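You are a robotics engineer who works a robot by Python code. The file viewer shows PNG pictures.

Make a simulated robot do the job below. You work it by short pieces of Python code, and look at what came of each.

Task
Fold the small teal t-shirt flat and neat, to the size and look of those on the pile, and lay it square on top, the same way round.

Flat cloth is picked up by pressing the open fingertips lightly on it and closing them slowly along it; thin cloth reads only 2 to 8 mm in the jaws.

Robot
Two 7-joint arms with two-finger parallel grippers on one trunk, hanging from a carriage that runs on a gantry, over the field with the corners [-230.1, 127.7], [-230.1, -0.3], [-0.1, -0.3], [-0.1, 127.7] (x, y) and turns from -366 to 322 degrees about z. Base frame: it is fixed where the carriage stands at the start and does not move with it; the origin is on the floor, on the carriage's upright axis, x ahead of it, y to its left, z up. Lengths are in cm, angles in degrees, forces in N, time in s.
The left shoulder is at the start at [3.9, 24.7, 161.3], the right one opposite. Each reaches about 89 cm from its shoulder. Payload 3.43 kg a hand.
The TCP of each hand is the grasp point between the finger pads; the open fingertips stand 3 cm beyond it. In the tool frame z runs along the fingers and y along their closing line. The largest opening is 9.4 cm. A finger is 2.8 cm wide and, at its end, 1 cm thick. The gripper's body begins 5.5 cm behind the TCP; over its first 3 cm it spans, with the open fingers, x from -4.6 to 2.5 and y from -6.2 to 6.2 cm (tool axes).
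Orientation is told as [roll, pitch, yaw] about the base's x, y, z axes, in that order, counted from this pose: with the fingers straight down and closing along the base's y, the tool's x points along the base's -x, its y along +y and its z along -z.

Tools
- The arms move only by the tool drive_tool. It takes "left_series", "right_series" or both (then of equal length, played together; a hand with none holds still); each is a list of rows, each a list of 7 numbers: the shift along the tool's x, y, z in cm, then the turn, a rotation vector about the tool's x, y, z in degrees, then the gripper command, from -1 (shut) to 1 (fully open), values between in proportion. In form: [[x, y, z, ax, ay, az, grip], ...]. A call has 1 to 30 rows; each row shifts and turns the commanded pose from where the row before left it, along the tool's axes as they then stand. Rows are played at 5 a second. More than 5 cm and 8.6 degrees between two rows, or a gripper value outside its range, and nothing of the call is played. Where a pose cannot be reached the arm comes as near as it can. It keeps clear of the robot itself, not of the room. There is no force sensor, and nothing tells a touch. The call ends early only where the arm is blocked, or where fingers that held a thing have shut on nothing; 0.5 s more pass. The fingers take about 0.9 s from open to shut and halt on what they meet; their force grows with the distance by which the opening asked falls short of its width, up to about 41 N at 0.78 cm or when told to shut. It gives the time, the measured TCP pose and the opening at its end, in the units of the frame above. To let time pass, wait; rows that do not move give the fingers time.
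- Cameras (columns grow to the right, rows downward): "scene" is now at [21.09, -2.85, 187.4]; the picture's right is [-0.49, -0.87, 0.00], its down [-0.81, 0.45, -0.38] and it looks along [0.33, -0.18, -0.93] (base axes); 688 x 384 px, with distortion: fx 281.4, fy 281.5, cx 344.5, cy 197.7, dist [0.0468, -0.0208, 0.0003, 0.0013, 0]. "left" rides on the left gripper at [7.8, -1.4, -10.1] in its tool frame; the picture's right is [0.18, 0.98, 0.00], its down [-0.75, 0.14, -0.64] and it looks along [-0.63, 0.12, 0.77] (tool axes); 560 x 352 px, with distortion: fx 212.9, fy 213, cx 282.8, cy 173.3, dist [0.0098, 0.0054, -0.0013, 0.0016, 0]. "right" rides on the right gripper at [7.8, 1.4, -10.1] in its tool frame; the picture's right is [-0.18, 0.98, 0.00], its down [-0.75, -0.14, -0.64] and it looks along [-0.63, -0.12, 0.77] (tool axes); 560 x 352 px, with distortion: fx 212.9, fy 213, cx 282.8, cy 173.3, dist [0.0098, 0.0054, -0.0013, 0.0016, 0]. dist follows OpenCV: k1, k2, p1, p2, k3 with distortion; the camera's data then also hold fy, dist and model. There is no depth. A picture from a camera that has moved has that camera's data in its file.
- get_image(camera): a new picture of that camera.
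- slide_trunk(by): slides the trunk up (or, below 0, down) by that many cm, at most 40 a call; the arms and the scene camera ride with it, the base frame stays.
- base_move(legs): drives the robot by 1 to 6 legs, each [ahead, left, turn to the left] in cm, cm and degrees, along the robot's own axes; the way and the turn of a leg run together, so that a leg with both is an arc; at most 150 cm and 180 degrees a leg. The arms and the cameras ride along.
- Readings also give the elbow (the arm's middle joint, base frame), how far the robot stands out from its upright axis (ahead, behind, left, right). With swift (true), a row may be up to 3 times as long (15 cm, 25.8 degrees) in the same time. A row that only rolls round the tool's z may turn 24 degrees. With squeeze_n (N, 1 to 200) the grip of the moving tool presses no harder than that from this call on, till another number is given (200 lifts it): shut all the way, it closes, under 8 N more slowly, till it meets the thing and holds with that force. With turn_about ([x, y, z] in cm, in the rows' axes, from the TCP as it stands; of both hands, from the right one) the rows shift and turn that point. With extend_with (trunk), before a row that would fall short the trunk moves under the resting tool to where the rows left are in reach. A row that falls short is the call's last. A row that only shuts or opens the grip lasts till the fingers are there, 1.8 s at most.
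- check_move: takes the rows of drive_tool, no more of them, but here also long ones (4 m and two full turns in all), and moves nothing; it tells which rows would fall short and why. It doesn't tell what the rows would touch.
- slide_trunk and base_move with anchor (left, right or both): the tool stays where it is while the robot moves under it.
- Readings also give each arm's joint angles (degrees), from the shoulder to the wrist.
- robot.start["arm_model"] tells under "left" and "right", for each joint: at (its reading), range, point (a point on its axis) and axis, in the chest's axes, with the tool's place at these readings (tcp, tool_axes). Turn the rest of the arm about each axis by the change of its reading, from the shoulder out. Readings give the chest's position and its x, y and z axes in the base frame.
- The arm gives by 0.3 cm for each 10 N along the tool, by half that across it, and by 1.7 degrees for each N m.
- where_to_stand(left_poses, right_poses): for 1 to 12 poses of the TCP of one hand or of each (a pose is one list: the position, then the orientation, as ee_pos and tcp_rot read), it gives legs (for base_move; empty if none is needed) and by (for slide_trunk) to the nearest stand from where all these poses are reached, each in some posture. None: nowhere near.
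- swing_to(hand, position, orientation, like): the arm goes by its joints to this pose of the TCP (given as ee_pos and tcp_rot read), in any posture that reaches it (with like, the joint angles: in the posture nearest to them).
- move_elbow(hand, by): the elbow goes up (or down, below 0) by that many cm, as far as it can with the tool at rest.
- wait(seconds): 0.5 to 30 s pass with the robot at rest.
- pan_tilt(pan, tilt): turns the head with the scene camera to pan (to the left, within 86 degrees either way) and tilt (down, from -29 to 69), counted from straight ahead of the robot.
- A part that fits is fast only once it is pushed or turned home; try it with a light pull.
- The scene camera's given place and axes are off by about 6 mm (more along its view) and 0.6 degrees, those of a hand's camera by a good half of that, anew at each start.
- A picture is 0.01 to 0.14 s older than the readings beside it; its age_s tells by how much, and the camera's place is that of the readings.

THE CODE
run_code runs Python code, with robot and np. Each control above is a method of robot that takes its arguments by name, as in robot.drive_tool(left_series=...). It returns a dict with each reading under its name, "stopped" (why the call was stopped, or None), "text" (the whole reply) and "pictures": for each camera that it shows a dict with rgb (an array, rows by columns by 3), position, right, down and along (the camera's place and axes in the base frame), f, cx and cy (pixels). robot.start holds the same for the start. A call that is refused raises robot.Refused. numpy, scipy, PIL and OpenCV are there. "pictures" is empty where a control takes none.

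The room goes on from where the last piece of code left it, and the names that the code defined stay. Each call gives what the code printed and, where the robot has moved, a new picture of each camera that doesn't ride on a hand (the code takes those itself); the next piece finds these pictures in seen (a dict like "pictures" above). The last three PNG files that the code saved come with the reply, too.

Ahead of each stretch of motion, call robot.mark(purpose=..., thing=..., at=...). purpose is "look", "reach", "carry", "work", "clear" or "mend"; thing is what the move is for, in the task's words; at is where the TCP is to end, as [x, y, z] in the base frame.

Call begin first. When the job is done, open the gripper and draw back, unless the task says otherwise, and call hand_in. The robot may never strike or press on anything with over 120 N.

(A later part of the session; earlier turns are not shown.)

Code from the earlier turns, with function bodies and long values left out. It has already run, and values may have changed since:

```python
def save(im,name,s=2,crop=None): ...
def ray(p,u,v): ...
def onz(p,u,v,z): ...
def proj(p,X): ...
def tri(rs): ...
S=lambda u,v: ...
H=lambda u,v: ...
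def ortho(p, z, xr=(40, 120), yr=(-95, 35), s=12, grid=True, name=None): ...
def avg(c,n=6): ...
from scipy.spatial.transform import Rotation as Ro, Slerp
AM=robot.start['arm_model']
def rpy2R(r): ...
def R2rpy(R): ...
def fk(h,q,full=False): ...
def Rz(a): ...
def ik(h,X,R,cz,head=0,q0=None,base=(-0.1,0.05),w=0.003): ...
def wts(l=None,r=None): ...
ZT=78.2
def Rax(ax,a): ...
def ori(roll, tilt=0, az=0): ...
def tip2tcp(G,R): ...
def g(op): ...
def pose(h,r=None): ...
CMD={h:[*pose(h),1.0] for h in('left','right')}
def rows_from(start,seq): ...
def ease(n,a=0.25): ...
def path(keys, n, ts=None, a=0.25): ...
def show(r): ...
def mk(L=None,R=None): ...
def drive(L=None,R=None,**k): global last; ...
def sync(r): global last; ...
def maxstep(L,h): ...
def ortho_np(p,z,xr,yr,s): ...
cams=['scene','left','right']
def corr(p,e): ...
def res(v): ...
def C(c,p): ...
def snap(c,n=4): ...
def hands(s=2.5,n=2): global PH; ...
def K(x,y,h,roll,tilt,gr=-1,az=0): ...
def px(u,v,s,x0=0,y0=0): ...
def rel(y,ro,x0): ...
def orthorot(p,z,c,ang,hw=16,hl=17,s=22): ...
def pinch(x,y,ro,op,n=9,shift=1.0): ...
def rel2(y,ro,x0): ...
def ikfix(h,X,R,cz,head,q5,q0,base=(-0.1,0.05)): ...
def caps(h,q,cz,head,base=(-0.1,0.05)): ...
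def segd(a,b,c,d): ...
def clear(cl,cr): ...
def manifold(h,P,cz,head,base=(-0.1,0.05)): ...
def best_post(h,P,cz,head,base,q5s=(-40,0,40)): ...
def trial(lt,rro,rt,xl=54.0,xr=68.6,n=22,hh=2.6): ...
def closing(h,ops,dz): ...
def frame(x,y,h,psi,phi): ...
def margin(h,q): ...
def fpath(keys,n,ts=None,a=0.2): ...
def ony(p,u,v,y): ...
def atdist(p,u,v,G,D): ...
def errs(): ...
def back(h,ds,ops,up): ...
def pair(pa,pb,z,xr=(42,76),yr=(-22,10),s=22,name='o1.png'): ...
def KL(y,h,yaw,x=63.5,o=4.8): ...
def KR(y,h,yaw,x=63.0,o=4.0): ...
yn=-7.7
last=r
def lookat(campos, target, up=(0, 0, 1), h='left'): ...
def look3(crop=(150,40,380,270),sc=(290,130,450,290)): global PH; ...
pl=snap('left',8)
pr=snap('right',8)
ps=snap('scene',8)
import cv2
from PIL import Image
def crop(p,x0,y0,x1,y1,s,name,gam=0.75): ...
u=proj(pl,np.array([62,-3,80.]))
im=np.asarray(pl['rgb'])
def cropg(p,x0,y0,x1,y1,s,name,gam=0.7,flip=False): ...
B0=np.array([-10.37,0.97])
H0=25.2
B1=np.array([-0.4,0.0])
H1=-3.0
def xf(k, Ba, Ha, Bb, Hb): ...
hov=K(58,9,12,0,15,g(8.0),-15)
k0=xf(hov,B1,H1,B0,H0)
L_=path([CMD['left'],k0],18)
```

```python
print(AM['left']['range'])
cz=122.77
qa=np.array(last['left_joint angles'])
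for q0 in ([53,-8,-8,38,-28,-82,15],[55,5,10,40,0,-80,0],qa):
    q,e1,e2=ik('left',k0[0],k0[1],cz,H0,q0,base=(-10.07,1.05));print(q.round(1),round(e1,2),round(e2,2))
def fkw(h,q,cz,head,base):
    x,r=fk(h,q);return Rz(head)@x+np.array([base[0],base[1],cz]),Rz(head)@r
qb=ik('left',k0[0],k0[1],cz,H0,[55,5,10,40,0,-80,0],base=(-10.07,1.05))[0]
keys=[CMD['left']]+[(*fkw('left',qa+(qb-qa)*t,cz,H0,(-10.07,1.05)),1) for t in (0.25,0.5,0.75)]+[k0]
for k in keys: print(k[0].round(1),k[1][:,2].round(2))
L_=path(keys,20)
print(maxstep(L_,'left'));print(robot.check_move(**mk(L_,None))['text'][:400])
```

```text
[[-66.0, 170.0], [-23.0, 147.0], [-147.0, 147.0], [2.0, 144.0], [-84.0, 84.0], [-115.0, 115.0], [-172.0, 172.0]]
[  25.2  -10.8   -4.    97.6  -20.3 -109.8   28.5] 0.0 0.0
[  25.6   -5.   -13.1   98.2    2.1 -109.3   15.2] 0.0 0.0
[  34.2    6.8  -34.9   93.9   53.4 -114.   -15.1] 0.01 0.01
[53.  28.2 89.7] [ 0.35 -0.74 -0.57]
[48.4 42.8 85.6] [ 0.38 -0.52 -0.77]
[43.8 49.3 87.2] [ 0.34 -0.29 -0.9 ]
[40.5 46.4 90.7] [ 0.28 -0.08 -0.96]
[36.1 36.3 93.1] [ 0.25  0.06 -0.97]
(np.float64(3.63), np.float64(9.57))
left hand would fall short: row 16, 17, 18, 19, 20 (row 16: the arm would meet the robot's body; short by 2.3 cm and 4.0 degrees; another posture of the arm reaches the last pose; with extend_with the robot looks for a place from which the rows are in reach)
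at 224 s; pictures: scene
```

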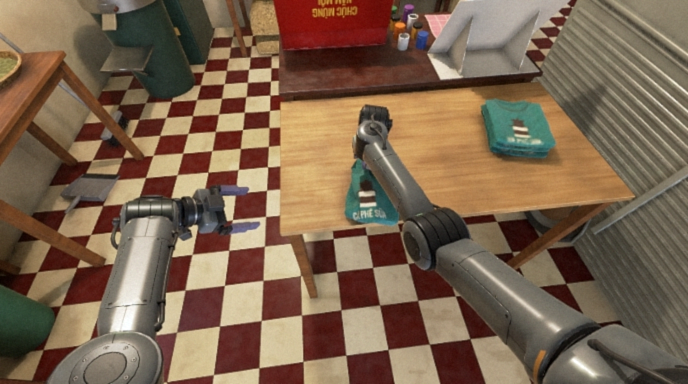

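```python
qr=np.array(last['right_joint angles'])
for bx,hd,c in ((-0.4,-3,122.8),(-2,-3,122.8),(-0.4,-8,122.8),(-0.4,-3,126)):
    print(bx,hd,c)
    q,e1,e2=ik('right',CMD['right'][0],CMD['right'][1],c,hd,qr,base=(bx,0));print('  R',q.round(0),round(e1,2))
    for k in (K(64,12,10,0,20,1,-15),K(60,4,0.5,0,15,1,0),K(60,9,0.5,0,15,1,0),K(70,4,0.5,0,15,1,0)):
        q,e1,e2=ik('left',k[0],k[1],c,hd,[55,5,10,40,0,-80,0],base=(bx,0));print('  L',q.round(0),round(e1,2))
hov=K(65,13,9,0,20,g(8.0),-15)
k0=xf(hov,B1,H1,B0,H0);print(k0[0])
qb=ik('left',k0[0],k0[1],cz,H0,[55,5,10,40,0,-80,0],base=(-10.07,1.05))[0];print(qb.round(1))
keys=[CMD['left']]+[(*fkw('left',qa+(qb-qa)*t,cz,H0,(-10.07,1.05)),1) for t in (0.25,0.5,0.75)]+[k0]
for k in keys: print(k[0].round(1),k[1][:,2].round(2))
L_=path(keys,22)
print(maxstep(L_,'left'));print(robot.check_move(**mk(L_,None))['text'][:400])
```

```text
-0.4 -3 122.8
  R [ 66. -17.  -7.  13.   7. -72.   8.] 0.03
  L [ 29.  -5.  -7.  88.   3. -98.   9.] 0.0
  L [ 27.  -4. -25.  78.  11. -91.  17.] 0.0
  L [ 24.  -2. -19.  83.   8. -92.  14.] 0.0
  L [ 45. -11. -15.  46.  11. -78.  10.] 0.0
-2 -3 122.8
  R [ 67. -16.  -9.  10.   0. -70.  15.] 1.09
  L [ 32.  -5.  -6.  84.   3. -96.   8.] 0.0
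  L [ 29.  -5. -23.  74.  11. -90.  16.] 0.0
  L [ 26.  -3. -18.  79.   8. -91.  13.] 0.0
  L [ 50. -12. -13.  37.  11. -74.  10.] 0.0
-0.4 -8 122.8
  R [ 67. -21. -11.  10.   0. -69.  15.] 1.52
  L [  26.   -2.   -3.   93.    3. -100.    8.] 0.0
  L [ 23.  -1. -21.  84.  11. -93.  18.] 0.0
  L [ 20.   1. -15.  88.   8. -94.  14.] 0.0
  L [ 41.  -6. -13.  55.  11. -82.  11.] 0.0
-0.4 -3 126
  R [ 65. -16. -10.  10.   0. -67.  15.] 0.72
  L [ 27.  -5.  -7.  86.   3. -93.   8.] 0.0
  L [ 26.  -5. -24.  74.  12. -86.  16.] 0.0
  L [ 23.  -2. -19.  79.   9. -87.  13.] 0.0
  L [ 46. -12. -14.  39.  12. -72.  10.] 0.0
[40.12513503 43.09746311 90.01907786]
[ 29.4  -4.8  -5.4  86.2   2.7 -96.    7.2]
[53.  28.2 89.7] [ 0.35 -0.74 -0.57]
[49.1 42.2 84.8] [ 0.39 -0.51 -0.76]
[45.  49.9 85.1] [ 0.37 -0.27 -0.89]
[42.4 50.1 87.8] [ 0.34 -0.06 -0.94]
[40.1 43.1 90. ] [ 0.33  0.08 -0.94]
(np.float64(3.23), np.float64(8.44))
every row is in reach
at 224 s; pictures: scene
```

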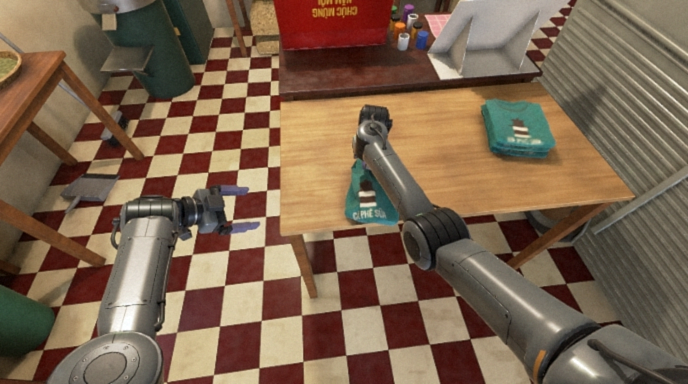

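```python
H1=5.0
hov=K(65,13,9,0,20,g(8.0),-15)
k0=xf(hov,B1,H1,B0,H0);print(k0[0])
qb=ik('left',k0[0],k0[1],cz,H0,[55,5,10,40,0,-80,0],base=(-10.07,1.05))[0];print(qb.round(1))
keys=[CMD['left']]+[(*fkw('left',qa+(qb-qa)*t,cz,H0,(-10.07,1.05)),1) for t in (0.25,0.5,0.75)]+[k0]
for i,z in ((1,89.5),(2,89.5),(3,89.7)): keys[i][0][2]=z; keys[i][0][1]-=3
for k in keys: print(k[0].round(1),k[1][:,2].round(2))
L_=path(keys,23)
R_=path([CMD['right'],K(69.6,yn,5.2,0,16)],23)
print(maxstep(L_,'left'));t=robot.check_move(**mk(L_,R_))['text'];print(t[:400])
for k in (K(60,4,0.5,0,15,1,0),K(70,4,0.5,0,18,1,0)):
    q,e1,e2=ik('left',k[0],k[1],cz,H1,[55,5,10,40,0,-80,0],base=(-0.1,0));print('  L',q.round(0),round(e1,2))
q,e1,e2=ik('right',R_[-1][0],R_[-1][1],cz,H1,qr,base=(-0.1,0));print('  R',q.round(0),round(e1,2))
# arc leg
d=Rz(-H0)[:2,:2]@(B1-B0);dth=H1-H0;print(d,dth)
```

```text
[45.49672953 35.65991701 90.01907786]
[ 34.4 -10.  -11.2  76.7   2.1 -92.4   7.5]
[53.  28.2 89.7] [ 0.35 -0.74 -0.57]
[50.2 36.6 89.5] [ 0.37 -0.52 -0.77]
[48.  42.3 89.5] [ 0.35 -0.29 -0.89]
[47.  40.9 89.7] [ 0.33 -0.1  -0.94]
[45.5 35.7 90. ] [ 0.34  0.03 -0.94]
(np.float64(1.77), np.float64(7.57))
every row is in reach
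  L [ 31. -11. -29.  70.  10. -88.  16.] 0.0
  L [ 51. -19. -18.  32.  11. -68.  10.] 0.0
  R [ 42.  -8. -15.  60.  36. -87. -14.] 0.0
[ 8.6081198  -5.12270178] -20.2
at 224 s; pictures: scene
```

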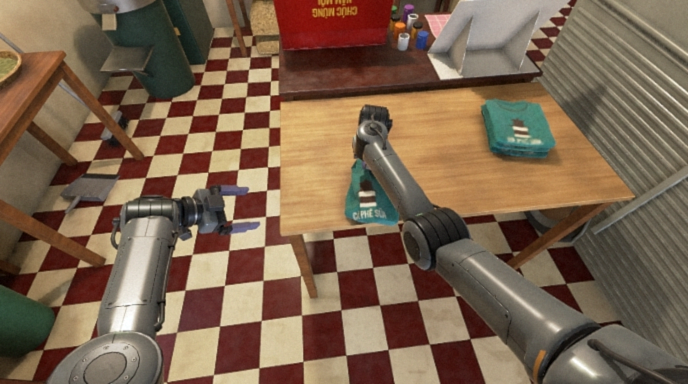

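```python
H1=0.0
hov=K(65,13,9,0,20,g(8.0),-15)
k0=xf(hov,B1,H1,B0,H0);print(k0[0])
qb=ik('left',k0[0],k0[1],cz,H0,[55,5,10,40,0,-80,0],base=(-10.07,1.05))[0]
keys=[CMD['left']]+[(*fkw('left',qa+(qb-qa)*t,cz,H0,(-10.07,1.05)),1) for t in (0.25,0.5,0.75)]+[k0]
for i,z in ((1,89.5),(2,89.5),(3,89.7)): keys[i][0][2]=z; keys[i][0][1]-=3
L_=path(keys,23)
R_=path([CMD['right'],K(69.6,yn,5.2,0,16)],23)
print(maxstep(L_,'left'));t=robot.check_move(**mk(L_,R_))['text'];print(t[:400])
def leg_to(B,Hd):
    b=np.array(last['robot x, y, heading'],float)
    d=Rz(-b[2])[:2,:2]@(np.array(B)-b[:2]);th=np.radians(Hd-b[2])
    if abs(th)<1e-4: return [float(d[0]),float(d[1]),0.]
    V=np.array([[np.sin(th),-(1-np.cos(th))],[1-np.cos(th),np.sin(th)]])/th
    a=np.linalg.solve(V,d);return [float(a[0]),float(a[1]),float(np.degrees(th))]
if 'every row' in t and maxstep(L_,'left')[1]<=8.6:
    robot.mark(purpose='mend',thing='small teal t-shirt',at=[float(v) for v in hov[0]])
    drive(L_,R_)
    lg=leg_to(B1,H1);print(lg)
    keep=[CMD['right'][0].copy(),CMD['right'][1].copy()]
    r=robot.base_move(legs=[lg],anchor='right');sync(r);show(r);print(r['text'][:300])
    PH={c:snap(c,3) for c in cams}
    save(PH['left']['rgb'],'l.png',2);save(PH['right']['rgb'],'r.png',2)
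    ortho(PH['scene'],79.5,(45,80),(-25,10),25,name='s.png')
```

```text
[42.26071427 40.39701771 90.01907786]
(np.float64(2.15), np.float64(7.89))
every row is in reach
left [42.27, 40.42, 90.12] [-5.3, -19.3, 25.8] gap 8.06 q [42.4, -10.1, -17.2, 67.1, 83.8, -92.6, -63.4] elb [8.3, 29.3, 100.2] err [0.01 0.02 0.1 ]
right [68.75, -7.69, 86.34] [-0.1, -16.1, 0.0] gap 0.46 q [43.4, 7.7, 5.2, 57.7, 34.4, -85.4, -18.3] elb [29.0, -13.1, 100.5] err [-0.02  0.01  0.06]
chest [-10.05, 1.05, 122.72] [-10.37, 0.97, 25.2] t 229.2 stopped None
[9.595445360258747, -3.1468301224081583, -25.2]
left [63.94, 13.34, 90.11] [-5.3, -19.3, 0.5] gap 8.06 q [42.5, -10.2, -17.1, 67.0, 83.8, -92.5, -63.4] elb [28.5, 17.7, 100.3] err [0. 0. 0.]
right [68.65, -7.71, 86.34] [0.2, -15.8, -0.2] gap 0.46 q [45.4, -13.4, -15.4, 52.5, 32.3, -83.5, -12.2] elb [29.3, -15.9, 101.9] err [0. 0. 0.]
chest [-0.18, 0.13, 122.72] [-0.49, -0.0, 0.1] t 233.4 stopped None
clock: 233.4
left_ee_pos: [63.94, 13.34, 90.11]
left_tcp_rot: [-5.3, -19.3, 0.5]
left_finger_gap: 8.06
left_joint angles: [42.5, -10.2, -17.1, 67.0, 83.8, -92.5, -63.4]
left_elbow: [28.5, 17.7, 100.3]
right_ee_pos: [68.65, -7.71, 86.34]
right_tcp_rot: [0.2, -15.8, -0.2]
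right_finger_gap: 0.46
right_
at 233 s; pictures: scene, l.png, r.png, s.png
```

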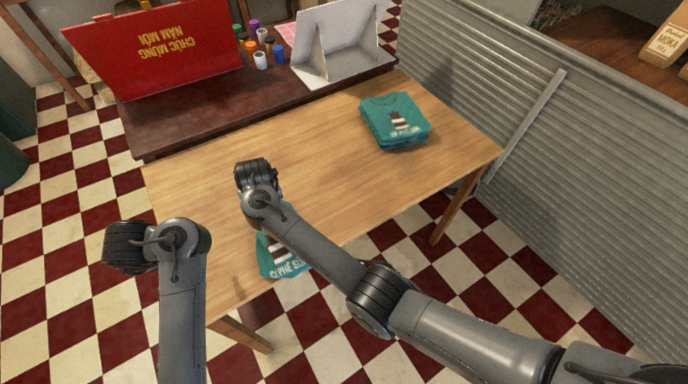

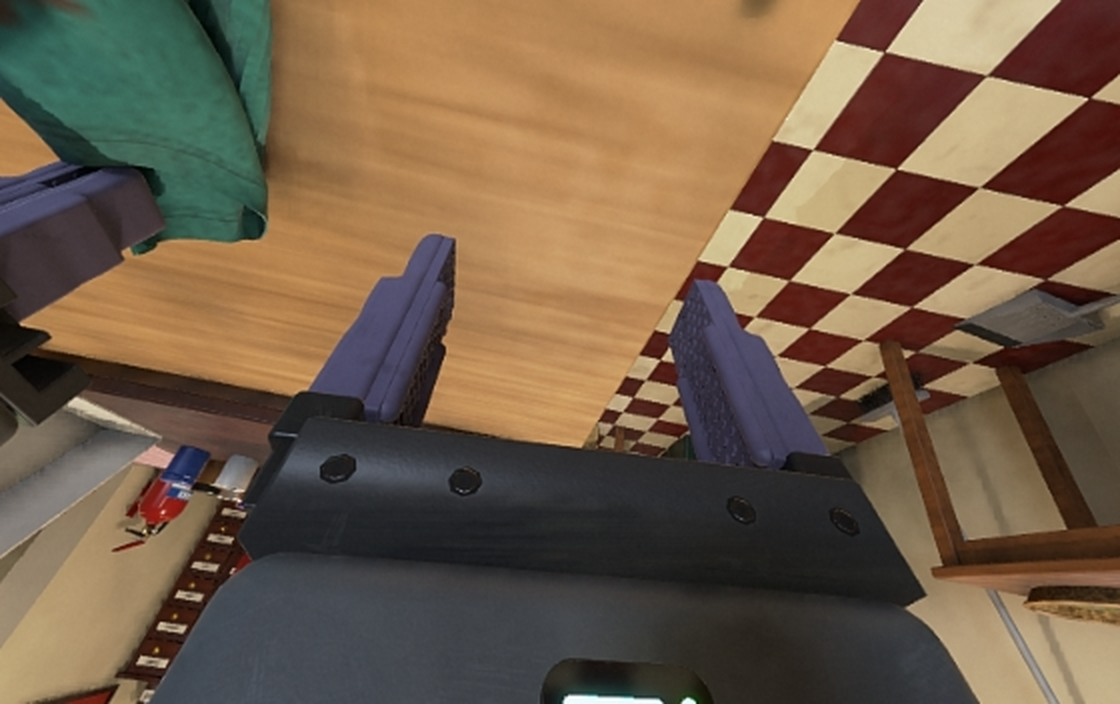

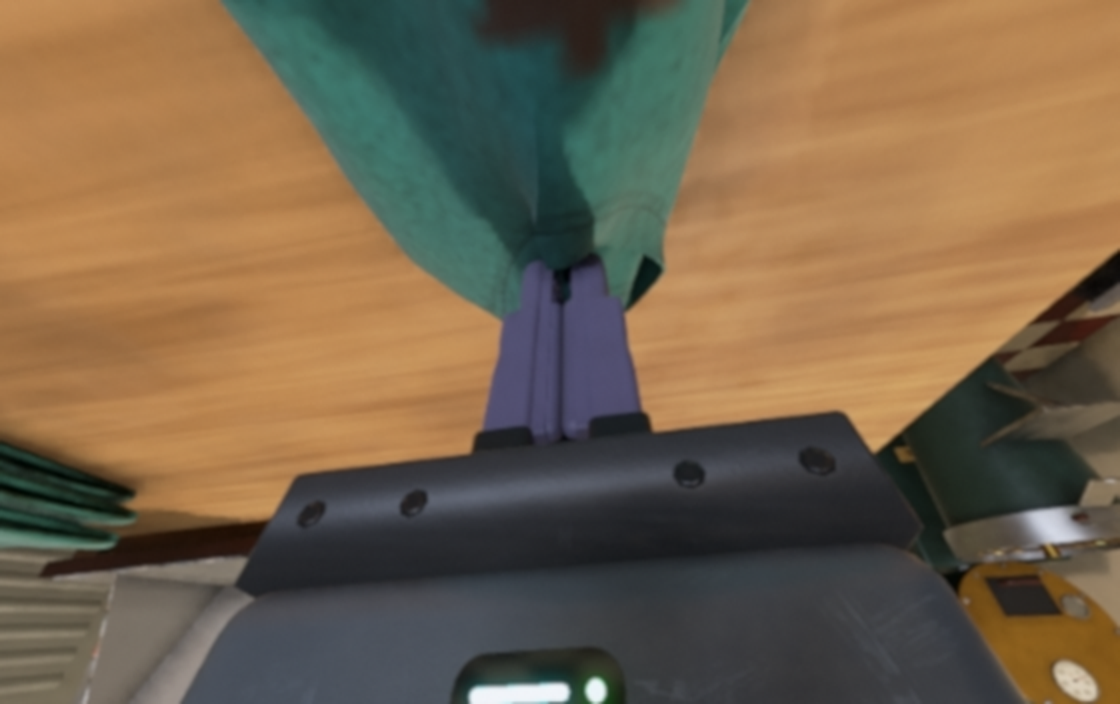

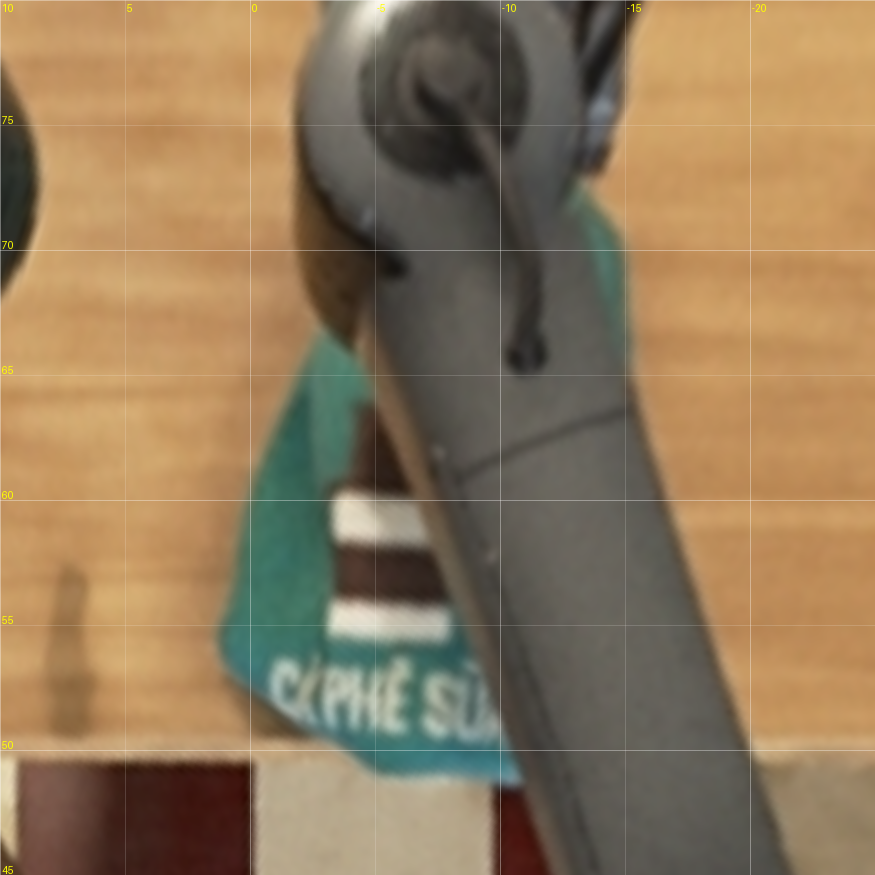

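```python
a=ortho(PH['left'],79.0,(50,78),(-12,6),30);b=ortho(PH['scene'],79.0,(50,78),(-12,6),30)
I=Image.new('RGB',(a.width*2,a.height));I.paste(a,(0,0));I.paste(b,(a.width,0));I.save('s.png')
print(PH['left']['position'])
```

```text
[53.14874101 12.41229463 97.02345562]
at 233 s; pictures: s.png
```

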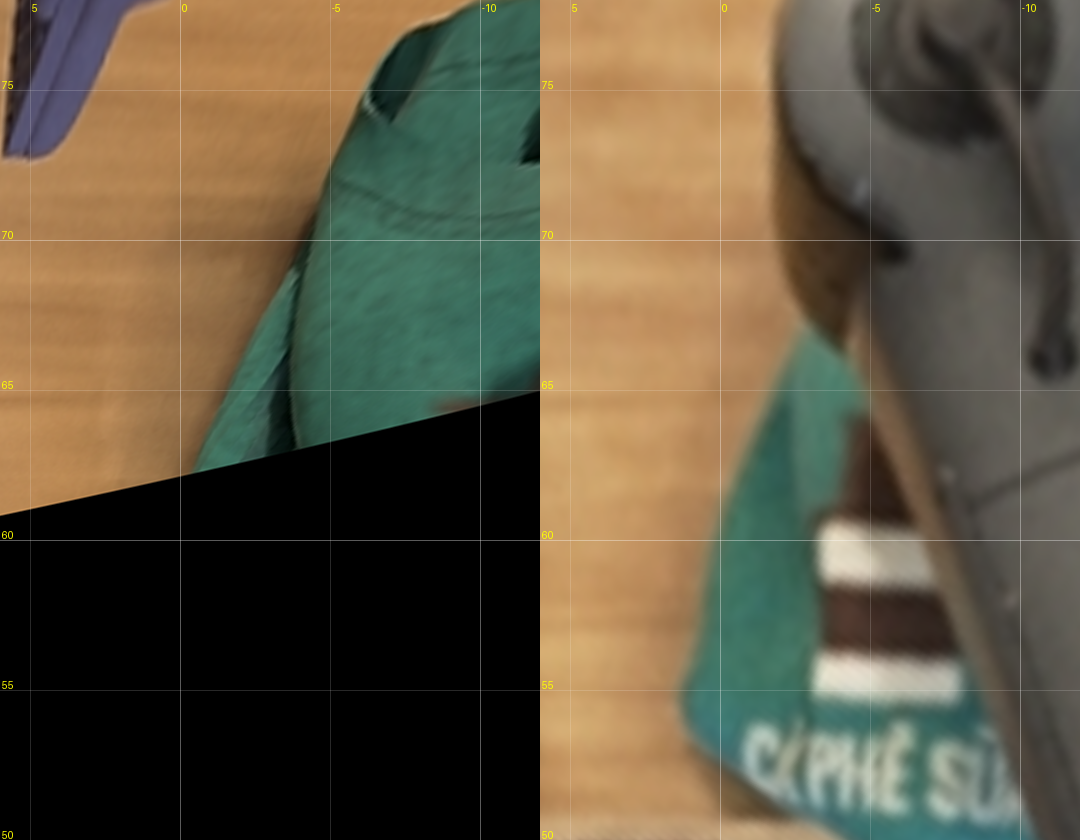

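```python
CMD['left'][2]=g(8.0)
def KL(x,y,hc,gr=-1): return K(x,y-0.87,hc+0.5,0,30,gr,-90)
L1=path([CMD['left'],KL(61.8,3.0,4.5),KL(61.7,-0.6,1.8),KL(61.7,-1.4,0.0)],14,ts=[0,0.55,0.82,1])
L2=path([L1[-1],KL(62.0,3.4,0.0)],8)
L_=L1+L2
print(maxstep(L_,'left'));t=robot.check_move(**mk(L_,None))['text'];print(t[:400])
if 'every row' in t:
    robot.mark(purpose='mend',thing='left edge of the small teal t-shirt',at=[float(v) for v in L_[-1][0]])
    drive(L_,None)
    PH={c:snap(c,3) for c in cams}
    save(PH['left']['rgb'],'l.png',2);save(PH['right']['rgb'],'r.png',2)
    ortho(PH['scene'],79.5,(45,80),(-25,10),25,name='s.png')
```

```text
(np.float64(1.82), np.float64(5.04))
left hand would fall short: row 7, 8, 9, 10, 11, 12, 13 (row 7: the arm would meet the robot's body; short by 1.3 cm and 4.0 degrees; another posture of the arm reaches the last pose; with extend_with the robot looks for a place from which the rows are in reach)
at 233 s; pictures: scene
```

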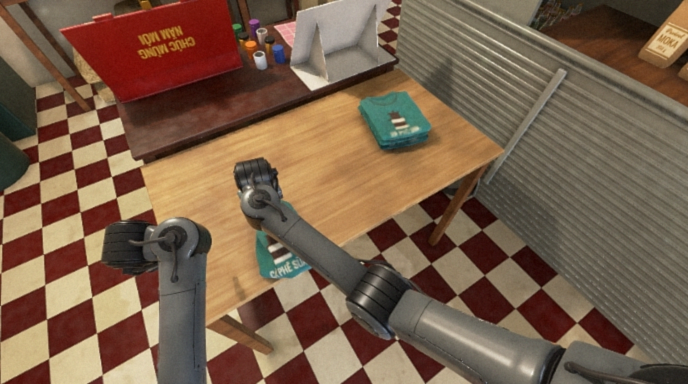

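```python
ql=np.array(last['left_joint angles'])
for roll,tilt,az in ((0,30,-90),(0,35,-70),(0,40,-80),(-15,35,-90),(20,35,-70),(0,45,-90),(0,20,-90)):
    KL=lambda x,y,hc,gr=-1: K(x,y-0.87,hc+0.5,roll,tilt,gr,az)
    L1=path([CMD['left'],KL(61.8,3.0,4.5),KL(61.7,-0.6,1.8),KL(61.7,-1.4,0.0)],14,ts=[0,0.55,0.82,1])
    L_=L1+path([L1[-1],KL(62.0,3.4,0.0)],8)
    q,e1,e2=ik('left',L1[-1][0],L1[-1][1],122.7,0,ql,base=(-0.18,0.13))
    print(roll,tilt,az,q.round(0),robot.check_move(**mk(L_,None))['text'][:230])
```

```text
0 30 -90 [ 40. -22.  20.  52. -27. -88.  26.] left hand would fall short: row 7, 8, 9, 10, 11, 12, 13 (row 7: the arm would meet the robot's body; short by 1.3 cm and 4.0 degrees; another posture of the arm reaches the last pose; with extend_with the robot looks for a place f
0 35 -70 [  36.  -22.   -3.   66.   83. -102.  -69.] left hand would fall short: row 5, 6, 7, 8, 9, 10, 11, 12, 13 (row 5: the arm would meet the robot's body; short by 1.4 cm and 4.0 degrees; another posture of the arm reaches the last pose; with extend_with the robot looks for a p
0 40 -80 [  41.  -22.    6.   58.   83. -106.  -75.] left hand would fall short: row 5, 6, 7, 8, 9, 10, 11, 12, 13 (row 5: the arm would meet the robot's body; short by 1.3 cm and 4.0 degrees; another posture of the arm reaches the last pose; with extend_with the robot looks for a p
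-15 35 -90 [  44.  -22.    6.   51.   76. -104.  -81.] left hand would fall short: row 6, 7, 8, 9, 10, 11, 12, 13 (row 6: the arm would meet the robot's body; short by 1.4 cm and 5.0 degrees; another posture of the arm reaches the last pose; with extend_with the robot looks for a plac
20 35 -70 [  36.  -22.   -3.   66.   83. -102.  -49.] left hand would fall short: row 5, 6, 7, 8, 9, 10, 11, 12, 13 (row 5: the arm would meet the robot's body; short by 0.9 cm and 3.0 degrees; another posture of the arm reaches the last pose; with extend_with the robot looks for a p
0 45 -90 [ 68. -22.  77.  22.  68. -56. -84.] left hand would fall short: row 6, 7, 8, 9, 10, 11, 12, 13 (row 6: the arm would meet the robot's body; short by 1.6 cm and 7.0 degrees; another posture of the arm reaches the last pose; with extend_with the robot looks for a plac
0 20 -90 [ 39. -22.   4.  53.   1. -90.   9.] left hand would fall short: row 8, 9, 10, 11, 12, 13 (row 8: the arm would meet the robot's body; short by 0.9 cm and 1.0 degrees; another posture of the arm reaches the last pose; with extend_with the robot looks for a place from
at 233 s; pictures: scene
```

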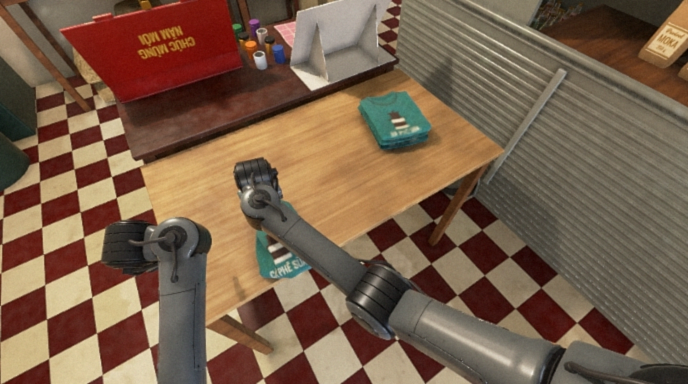

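```python
robot.mark(purpose='mend',thing='left edge of the small teal t-shirt',at=[61.7,0.0,81.3])
r=robot.move_elbow(hand='left',by=12);last=r;show(r)
def KL(x,y,hc,gr=-1): return K(x,y-0.87,hc+0.5,0,30,gr,-90)
L1=path([CMD['left'],KL(61.8,3.0,4.5),KL(61.7,-0.6,1.8),KL(61.7,-1.4,0.0)],14,ts=[0,0.55,0.82,1])
L2=path([L1[-1],KL(62.0,3.4,0.0)],8)
L_=L1+L2
print(maxstep(L_,'left'));t=robot.check_move(**mk(L_,None))['text'];print(t[:400])
if 'every row' in t:
    robot.mark(purpose='mend',thing='left edge of the small teal t-shirt',at=[float(v) for v in L_[-1][0]])
    drive(L_,None)
    PH={c:snap(c,3) for c in cams}
    save(PH['left']['rgb'],'l.png',2);save(PH['right']['rgb'],'r.png',2)
    ortho(PH['scene'],79.5,(45,80),(-25,10),25,name='s.png')
```

```text
left [63.96, 13.32, 90.12] [-5.4, -19.3, 0.5] gap 8.06 q [42.4, -10.2, -17.1, 67.0, 83.8, -92.5, -63.4] elb [28.5, 17.7, 100.3] err [ 0.02 -0.02  0.01]
right [68.67, -7.76, 86.34] [0.2, -15.8, -0.2] gap 0.46 q [45.4, -13.4, -15.4, 52.5, 32.3, -83.5, -12.1] elb [29.3, -15.9, 101.9] err [ 0.02 -0.05  0.  ]
chest [-0.17, 0.11, 122.72] [-0.49, -0.01, 0.1] t 233.8 stopped None
(np.float64(1.82), np.float64(5.04))
left hand would fall short: row 7, 8, 9, 10, 11, 12, 13 (row 7: the arm would meet the robot's body; short by 1.3 cm and 4.0 degrees; another posture of the arm reaches the last pose; with extend_with the robot looks for a place from which the rows are in reach)
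at 234 s; pictures: scene
```

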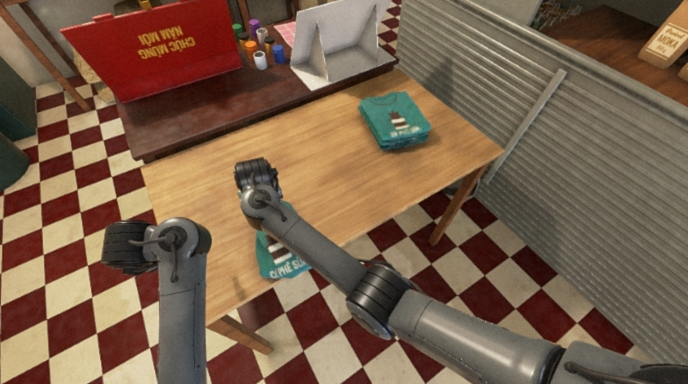

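```python
def KF(x,y,hc,roll=0,tilt=20,az=10,op=9.4,side=-1):
    # pose at which the lowest corner of one fingertip (side: -1 = tool -y finger) is at height hc, its tip centre over (x,y)
    R=ori(roll,tilt,az)
    c=R@np.array([0,side*(op/2+0.5),3.0])
    low=min((R@np.array([sx*1.4,side*(op/2+0.5+sy*0.5),3.0]))[2] for sx in(-1,1) for sy in (-1,1))
    oth=min((R@np.array([sx*1.4,-side*(op/2+0.5+sy*0.5),3.0]))[2] for sx in(-1,1) for sy in (-1,1))
    X=np.array([x-c[0],y-c[1],ZT+hc-low])
    KF.other=oth-low
    return (X,R,g(op))
for roll,tilt,az in ((0,20,8),(-15,20,8),(-15,15,10),(-15,30,0),(0,30,5),(-15,20,0)):
    f=lambda x,y,h: KF(x,y,h,roll,tilt,az)
    L1=path([CMD['left'],f(61.8,1.0,4.5),f(61.7,-1.0,1.8),f(61.7,-1.5,0.0)],12,ts=[0,0.55,0.82,1])
    L_=L1+path([L1[-1],f(62.0,3.4,0.0)],8)
    q,e1,e2=ik('left',L1[-1][0],L1[-1][1],122.7,0,ql,base=(-0.18,0.13))
    print(roll,tilt,az,round(KF.other,2),L1[-1][0].round(1),q.round(0),robot.check_move(**mk(L_,None))['text'][:200])
```

```text
0 20 8 0.5 [60.6  3.6 81.8] [ 33. -22. -20.  61.  69. -71. -42.] every row is in reach
-15 20 8 1.39 [61.9  3.4 82.2] [ 35. -22. -20.  58.  65. -71. -54.] every row is in reach
-15 15 10 1.14 [62.2  3.4 82. ] [ 40. -22. -18.  51.  65. -75. -53.] every row is in reach
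-15 30 0 1.35 [61.4  3.5 82.2] [ 25. -22. -18.  72.  56. -63. -51.] every row is in reach
0 30 5 0.45 [60.1  3.6 81.7] [ 24. -22. -20.  73.  61. -61. -39.] every row is in reach
-15 20 0 0.92 [61.9  3.5 82. ] [ 34. -22. -17.  61.  62. -71. -54.] every row is in reach
at 234 s; pictures: scene
```

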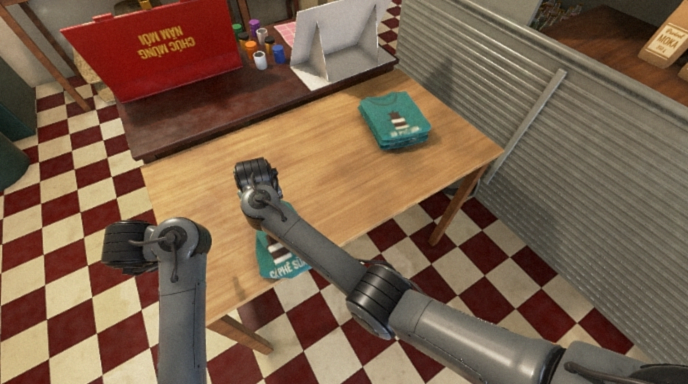

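```python
f=lambda x,y,h: KF(x,y,h,-15,15,-2)
L1=path([CMD['left'],f(62.8,1.0,4.5),f(62.7,-1.2,1.9),f(62.6,-1.8,0.0)],12,ts=[0,0.5,0.8,1])
L_=L1+path([L1[-1],f(63.0,3.0,0.0)],8)
print(KF.other,maxstep(L_,'left'));t=robot.check_move(**mk(L_,None))['text'];print(t[:400])
def look4(z=79.5,xr=(45,80),yr=(-22,13)):
    global PH
    PH={c:snap(c,3) for c in cams}
    save(PH['left']['rgb'],'l.png',2);save(PH['right']['rgb'],'r.png',2)
    ortho(PH['scene'],z,xr,yr,25,name='s.png')
if 'every row' in t:
    robot.mark(purpose='mend',thing='left edge of the small teal t-shirt',at=[float(v) for v in L_[-1][0]])
    drive(L_,None);look4()
```

```text
0.6055048176328777 (np.float64(1.8), np.float64(3.39))
every row is in reach
left [63.57, 7.95, 81.92] [3.2, -14.8, -15.1] gap 9.39 q [32.7, -6.9, -18.1, 68.4, 4.4, -87.0, 0.4] elb [24.5, 19.6, 96.1] err [ 0.04 -0.1   0.14]
right [68.69, -7.75, 86.35] [0.2, -15.8, -0.2] gap 0.46 q [45.4, -13.4, -15.3, 52.5, 32.4, -83.5, -12.1] elb [29.3, -15.9, 101.9] err [ 0.04 -0.04  0.01]
chest [-0.15, 0.1, 122.71] [-0.48, -0.01, 0.1] t 239.3 stopped None
at 240 s; pictures: scene, l.png, r.png, s.png
```

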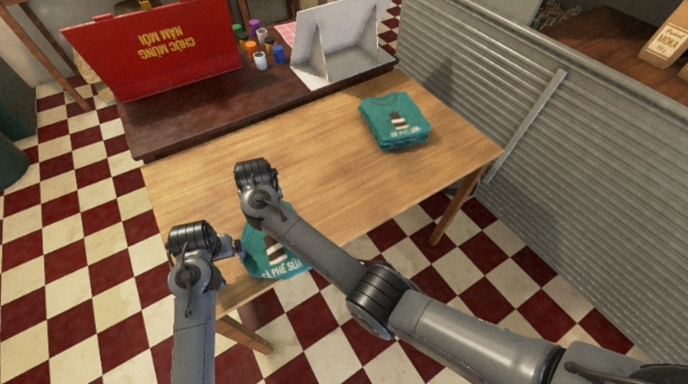

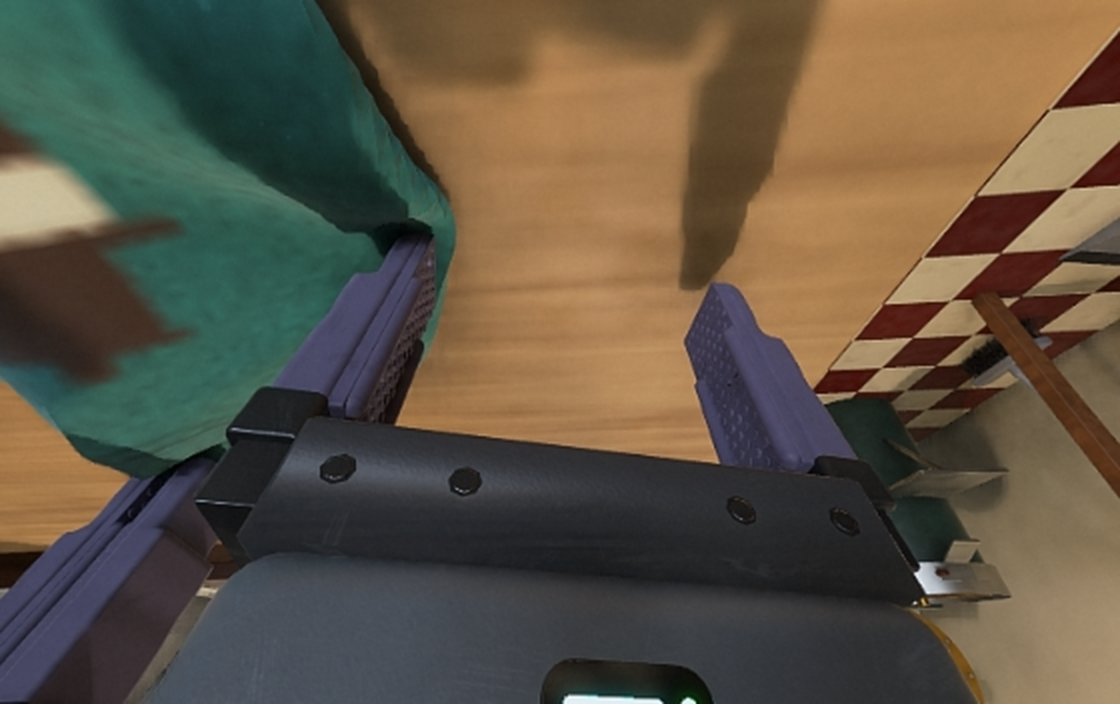

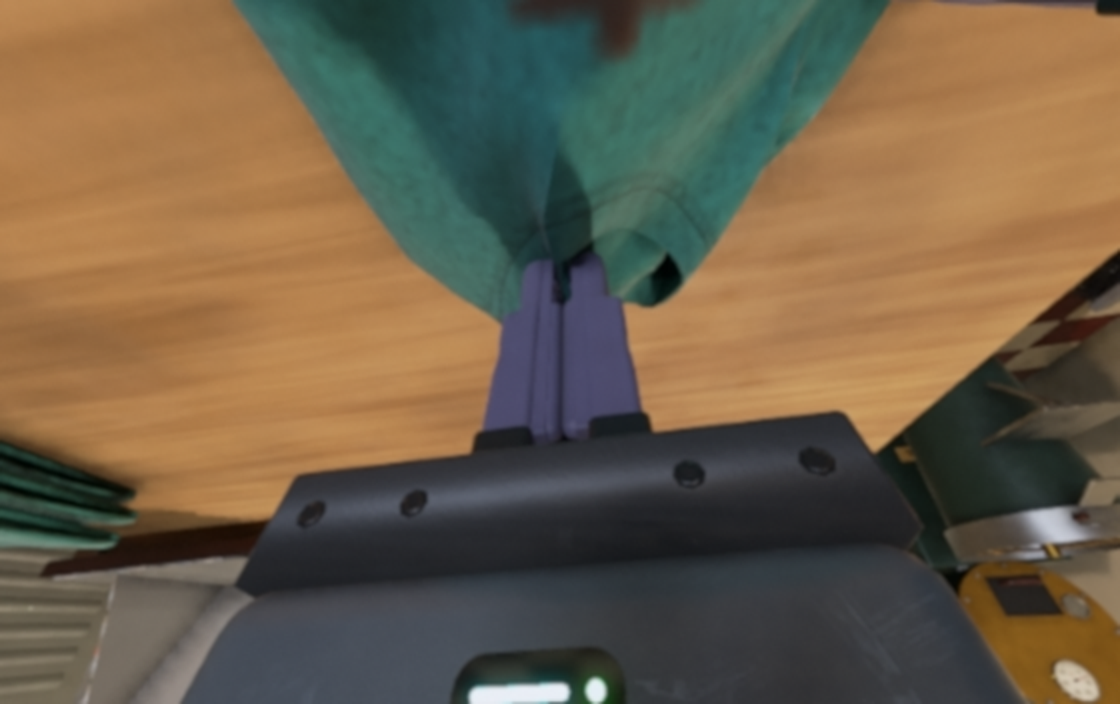

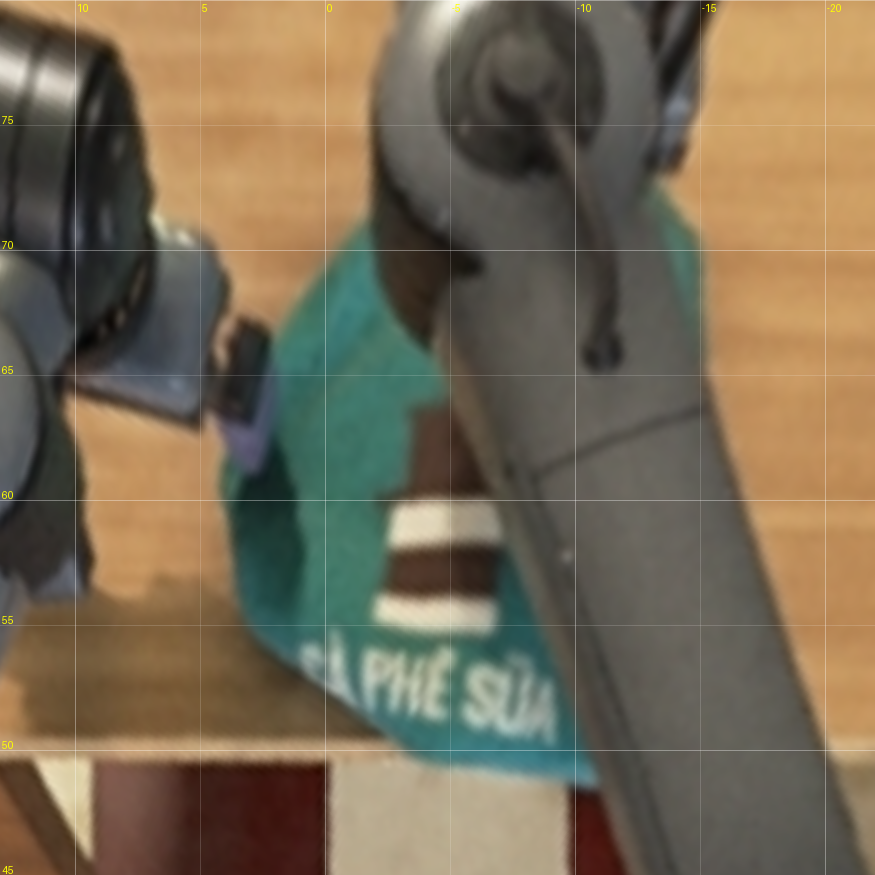

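```python
print(onz(PH['right'],415/2,260/2,78.7),onz(PH['right'],770/2,160/2,78.7))
R_=path([CMD['right'],K(70.2,-8.9,4.2,-5,16),K(71.1,-9.2,1.6,-10,15,-1,-10)],7)
print(maxstep(R_,'right'));t=robot.check_move(**mk(None,R_))['text'];print(t[:400])
if 'every row' in t:
    robot.mark(purpose='mend',thing='neck of the small teal t-shirt',at=[float(v) for v in R_[-1][0]])
    drive(None,R_);look4()
```

```text
[ 71.02204308 -15.18456262  78.7       ] [69.32379695  0.6524772  78.7       ]
(np.float64(1.07), np.float64(1.89))
every row is in reach
left [63.58, 7.97, 81.92] [3.3, -14.8, -15.1] gap 9.39 q [32.7, -6.9, -18.2, 68.4, 4.5, -87.0, 0.4] elb [24.5, 19.6, 96.1] err [ 0.05 -0.08  0.14]
right [70.37, -9.0, 82.98] [0.1, -14.7, -9.9] gap 0.46 q [51.1, -15.1, -10.4, 37.1, 31.1, -74.5, -3.3] elb [31.1, -15.2, 104.7] err [0.03 0.07 0.28]
chest [-0.14, 0.1, 122.71] [-0.48, -0.01, 0.1] t 241.6 stopped None
at 242 s; pictures: scene, l.png, r.png, s.png
```

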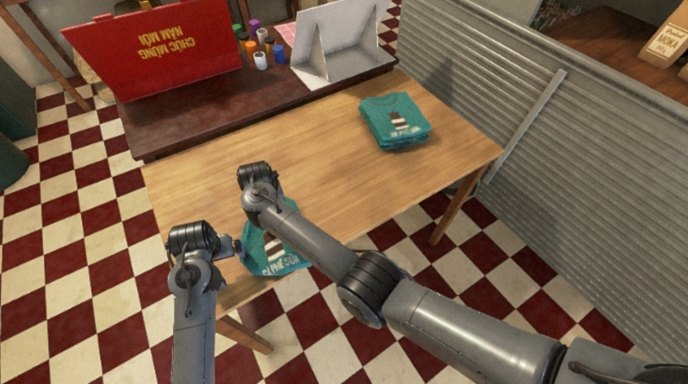

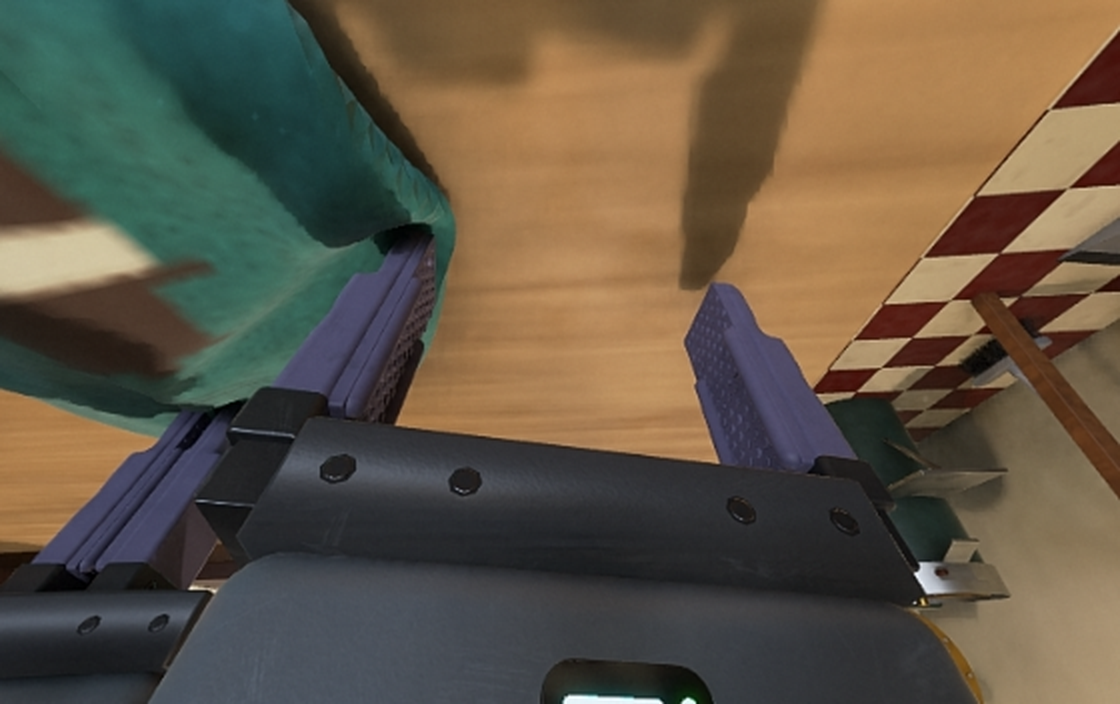

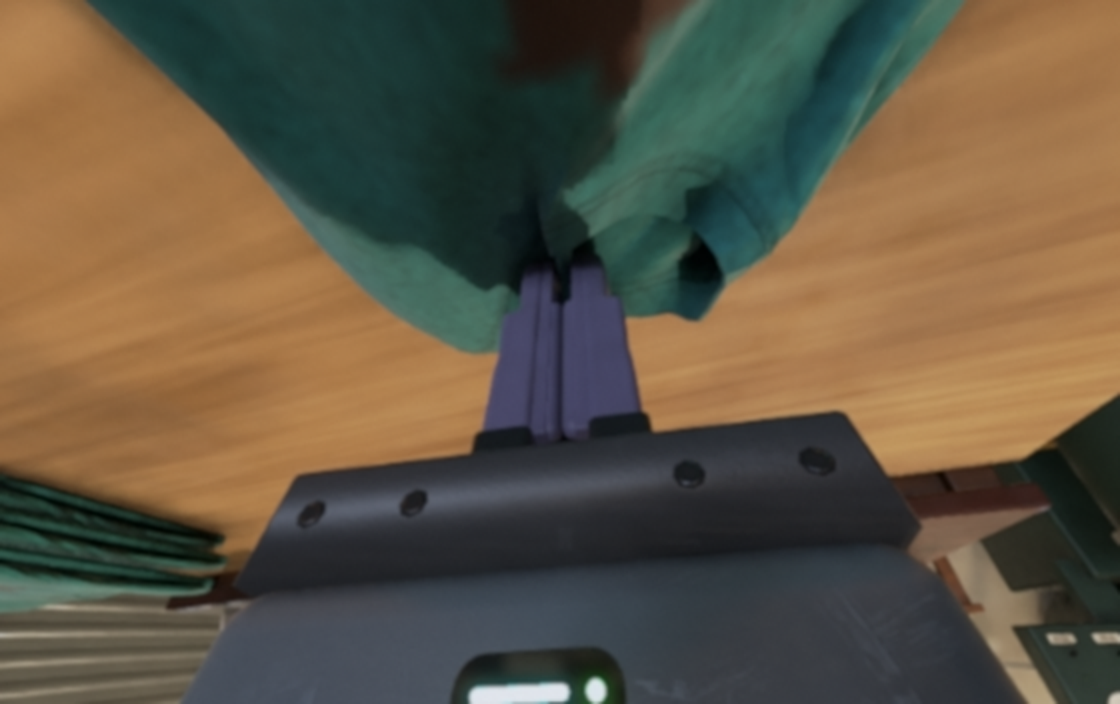

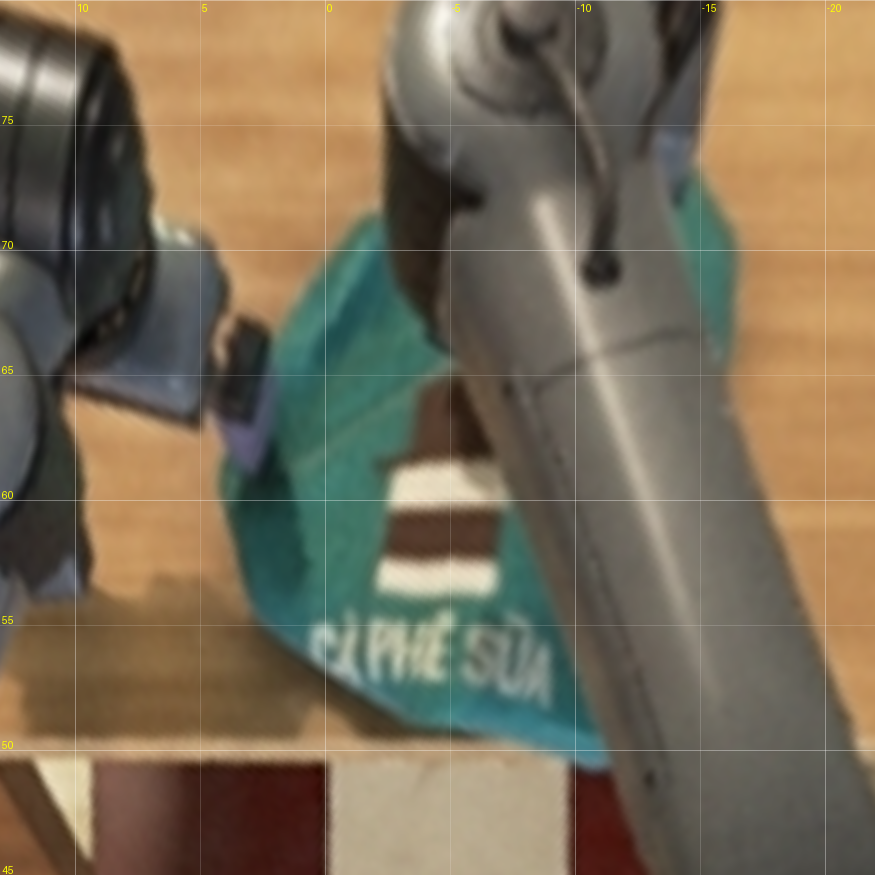

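```python
R1=[K(71.1,-9.2,1.6+0.04*i,-10,15,g(o),-10) for i,o in enumerate((2,3.5,5,6.5,6.5,6.5),1)]
R2=path([R1[-1],K(70.3,-10.5,8,0,15,g(7),-10),K(65,-25,9,80,12,1,0)],16,ts=[0,0.25,1])
L1=[tuple(CMD['left'])]*6
L2=path([CMD['left'],KF(62.6,3.6,5,-20,15,-2),K(65,14,9,-95,12,1,0)],16,ts=[0,0.25,1])
L_=L1+L2;R_=R1+R2
print(maxstep(L_,'left'),maxstep(R_,'right'));t=robot.check_move(**mk(L_,R_))['text'];print(t[:400])
if 'every row' in t and max(maxstep(L_,'left')[1],maxstep(R_,'right')[1])<=8.6:
    robot.mark(purpose='clear',thing='small teal t-shirt',at=[float(v) for v in R_[-1][0]])
    drive(L_,R_);look4()
```

```text
(np.float64(1.56), np.float64(7.73)) (np.float64(2.12), np.float64(8.21))
every row is in reach
left [64.39, 14.0, 90.13] [11.8, 1.2, -94.6] gap 9.35 q [39.0, -7.3, -0.2, 72.1, -35.0, -101.6, -56.7] elb [27.5, 20.3, 98.6] err [ 0.01  0.   -0.  ]
right [64.37, -25.02, 90.14] [-11.8, -1.9, 80.5] gap 9.2 q [35.9, -0.6, 3.2, 77.8, -9.4, -101.8, -73.9] elb [26.21, -24.4, 97.1] err [-0.01 -0.02  0.01]
chest [-0.16, 0.11, 122.71] [-0.48, -0.01, 0.1] t 248.1 stopped None
at 248 s; pictures: scene, l.png, r.png, s.png
```

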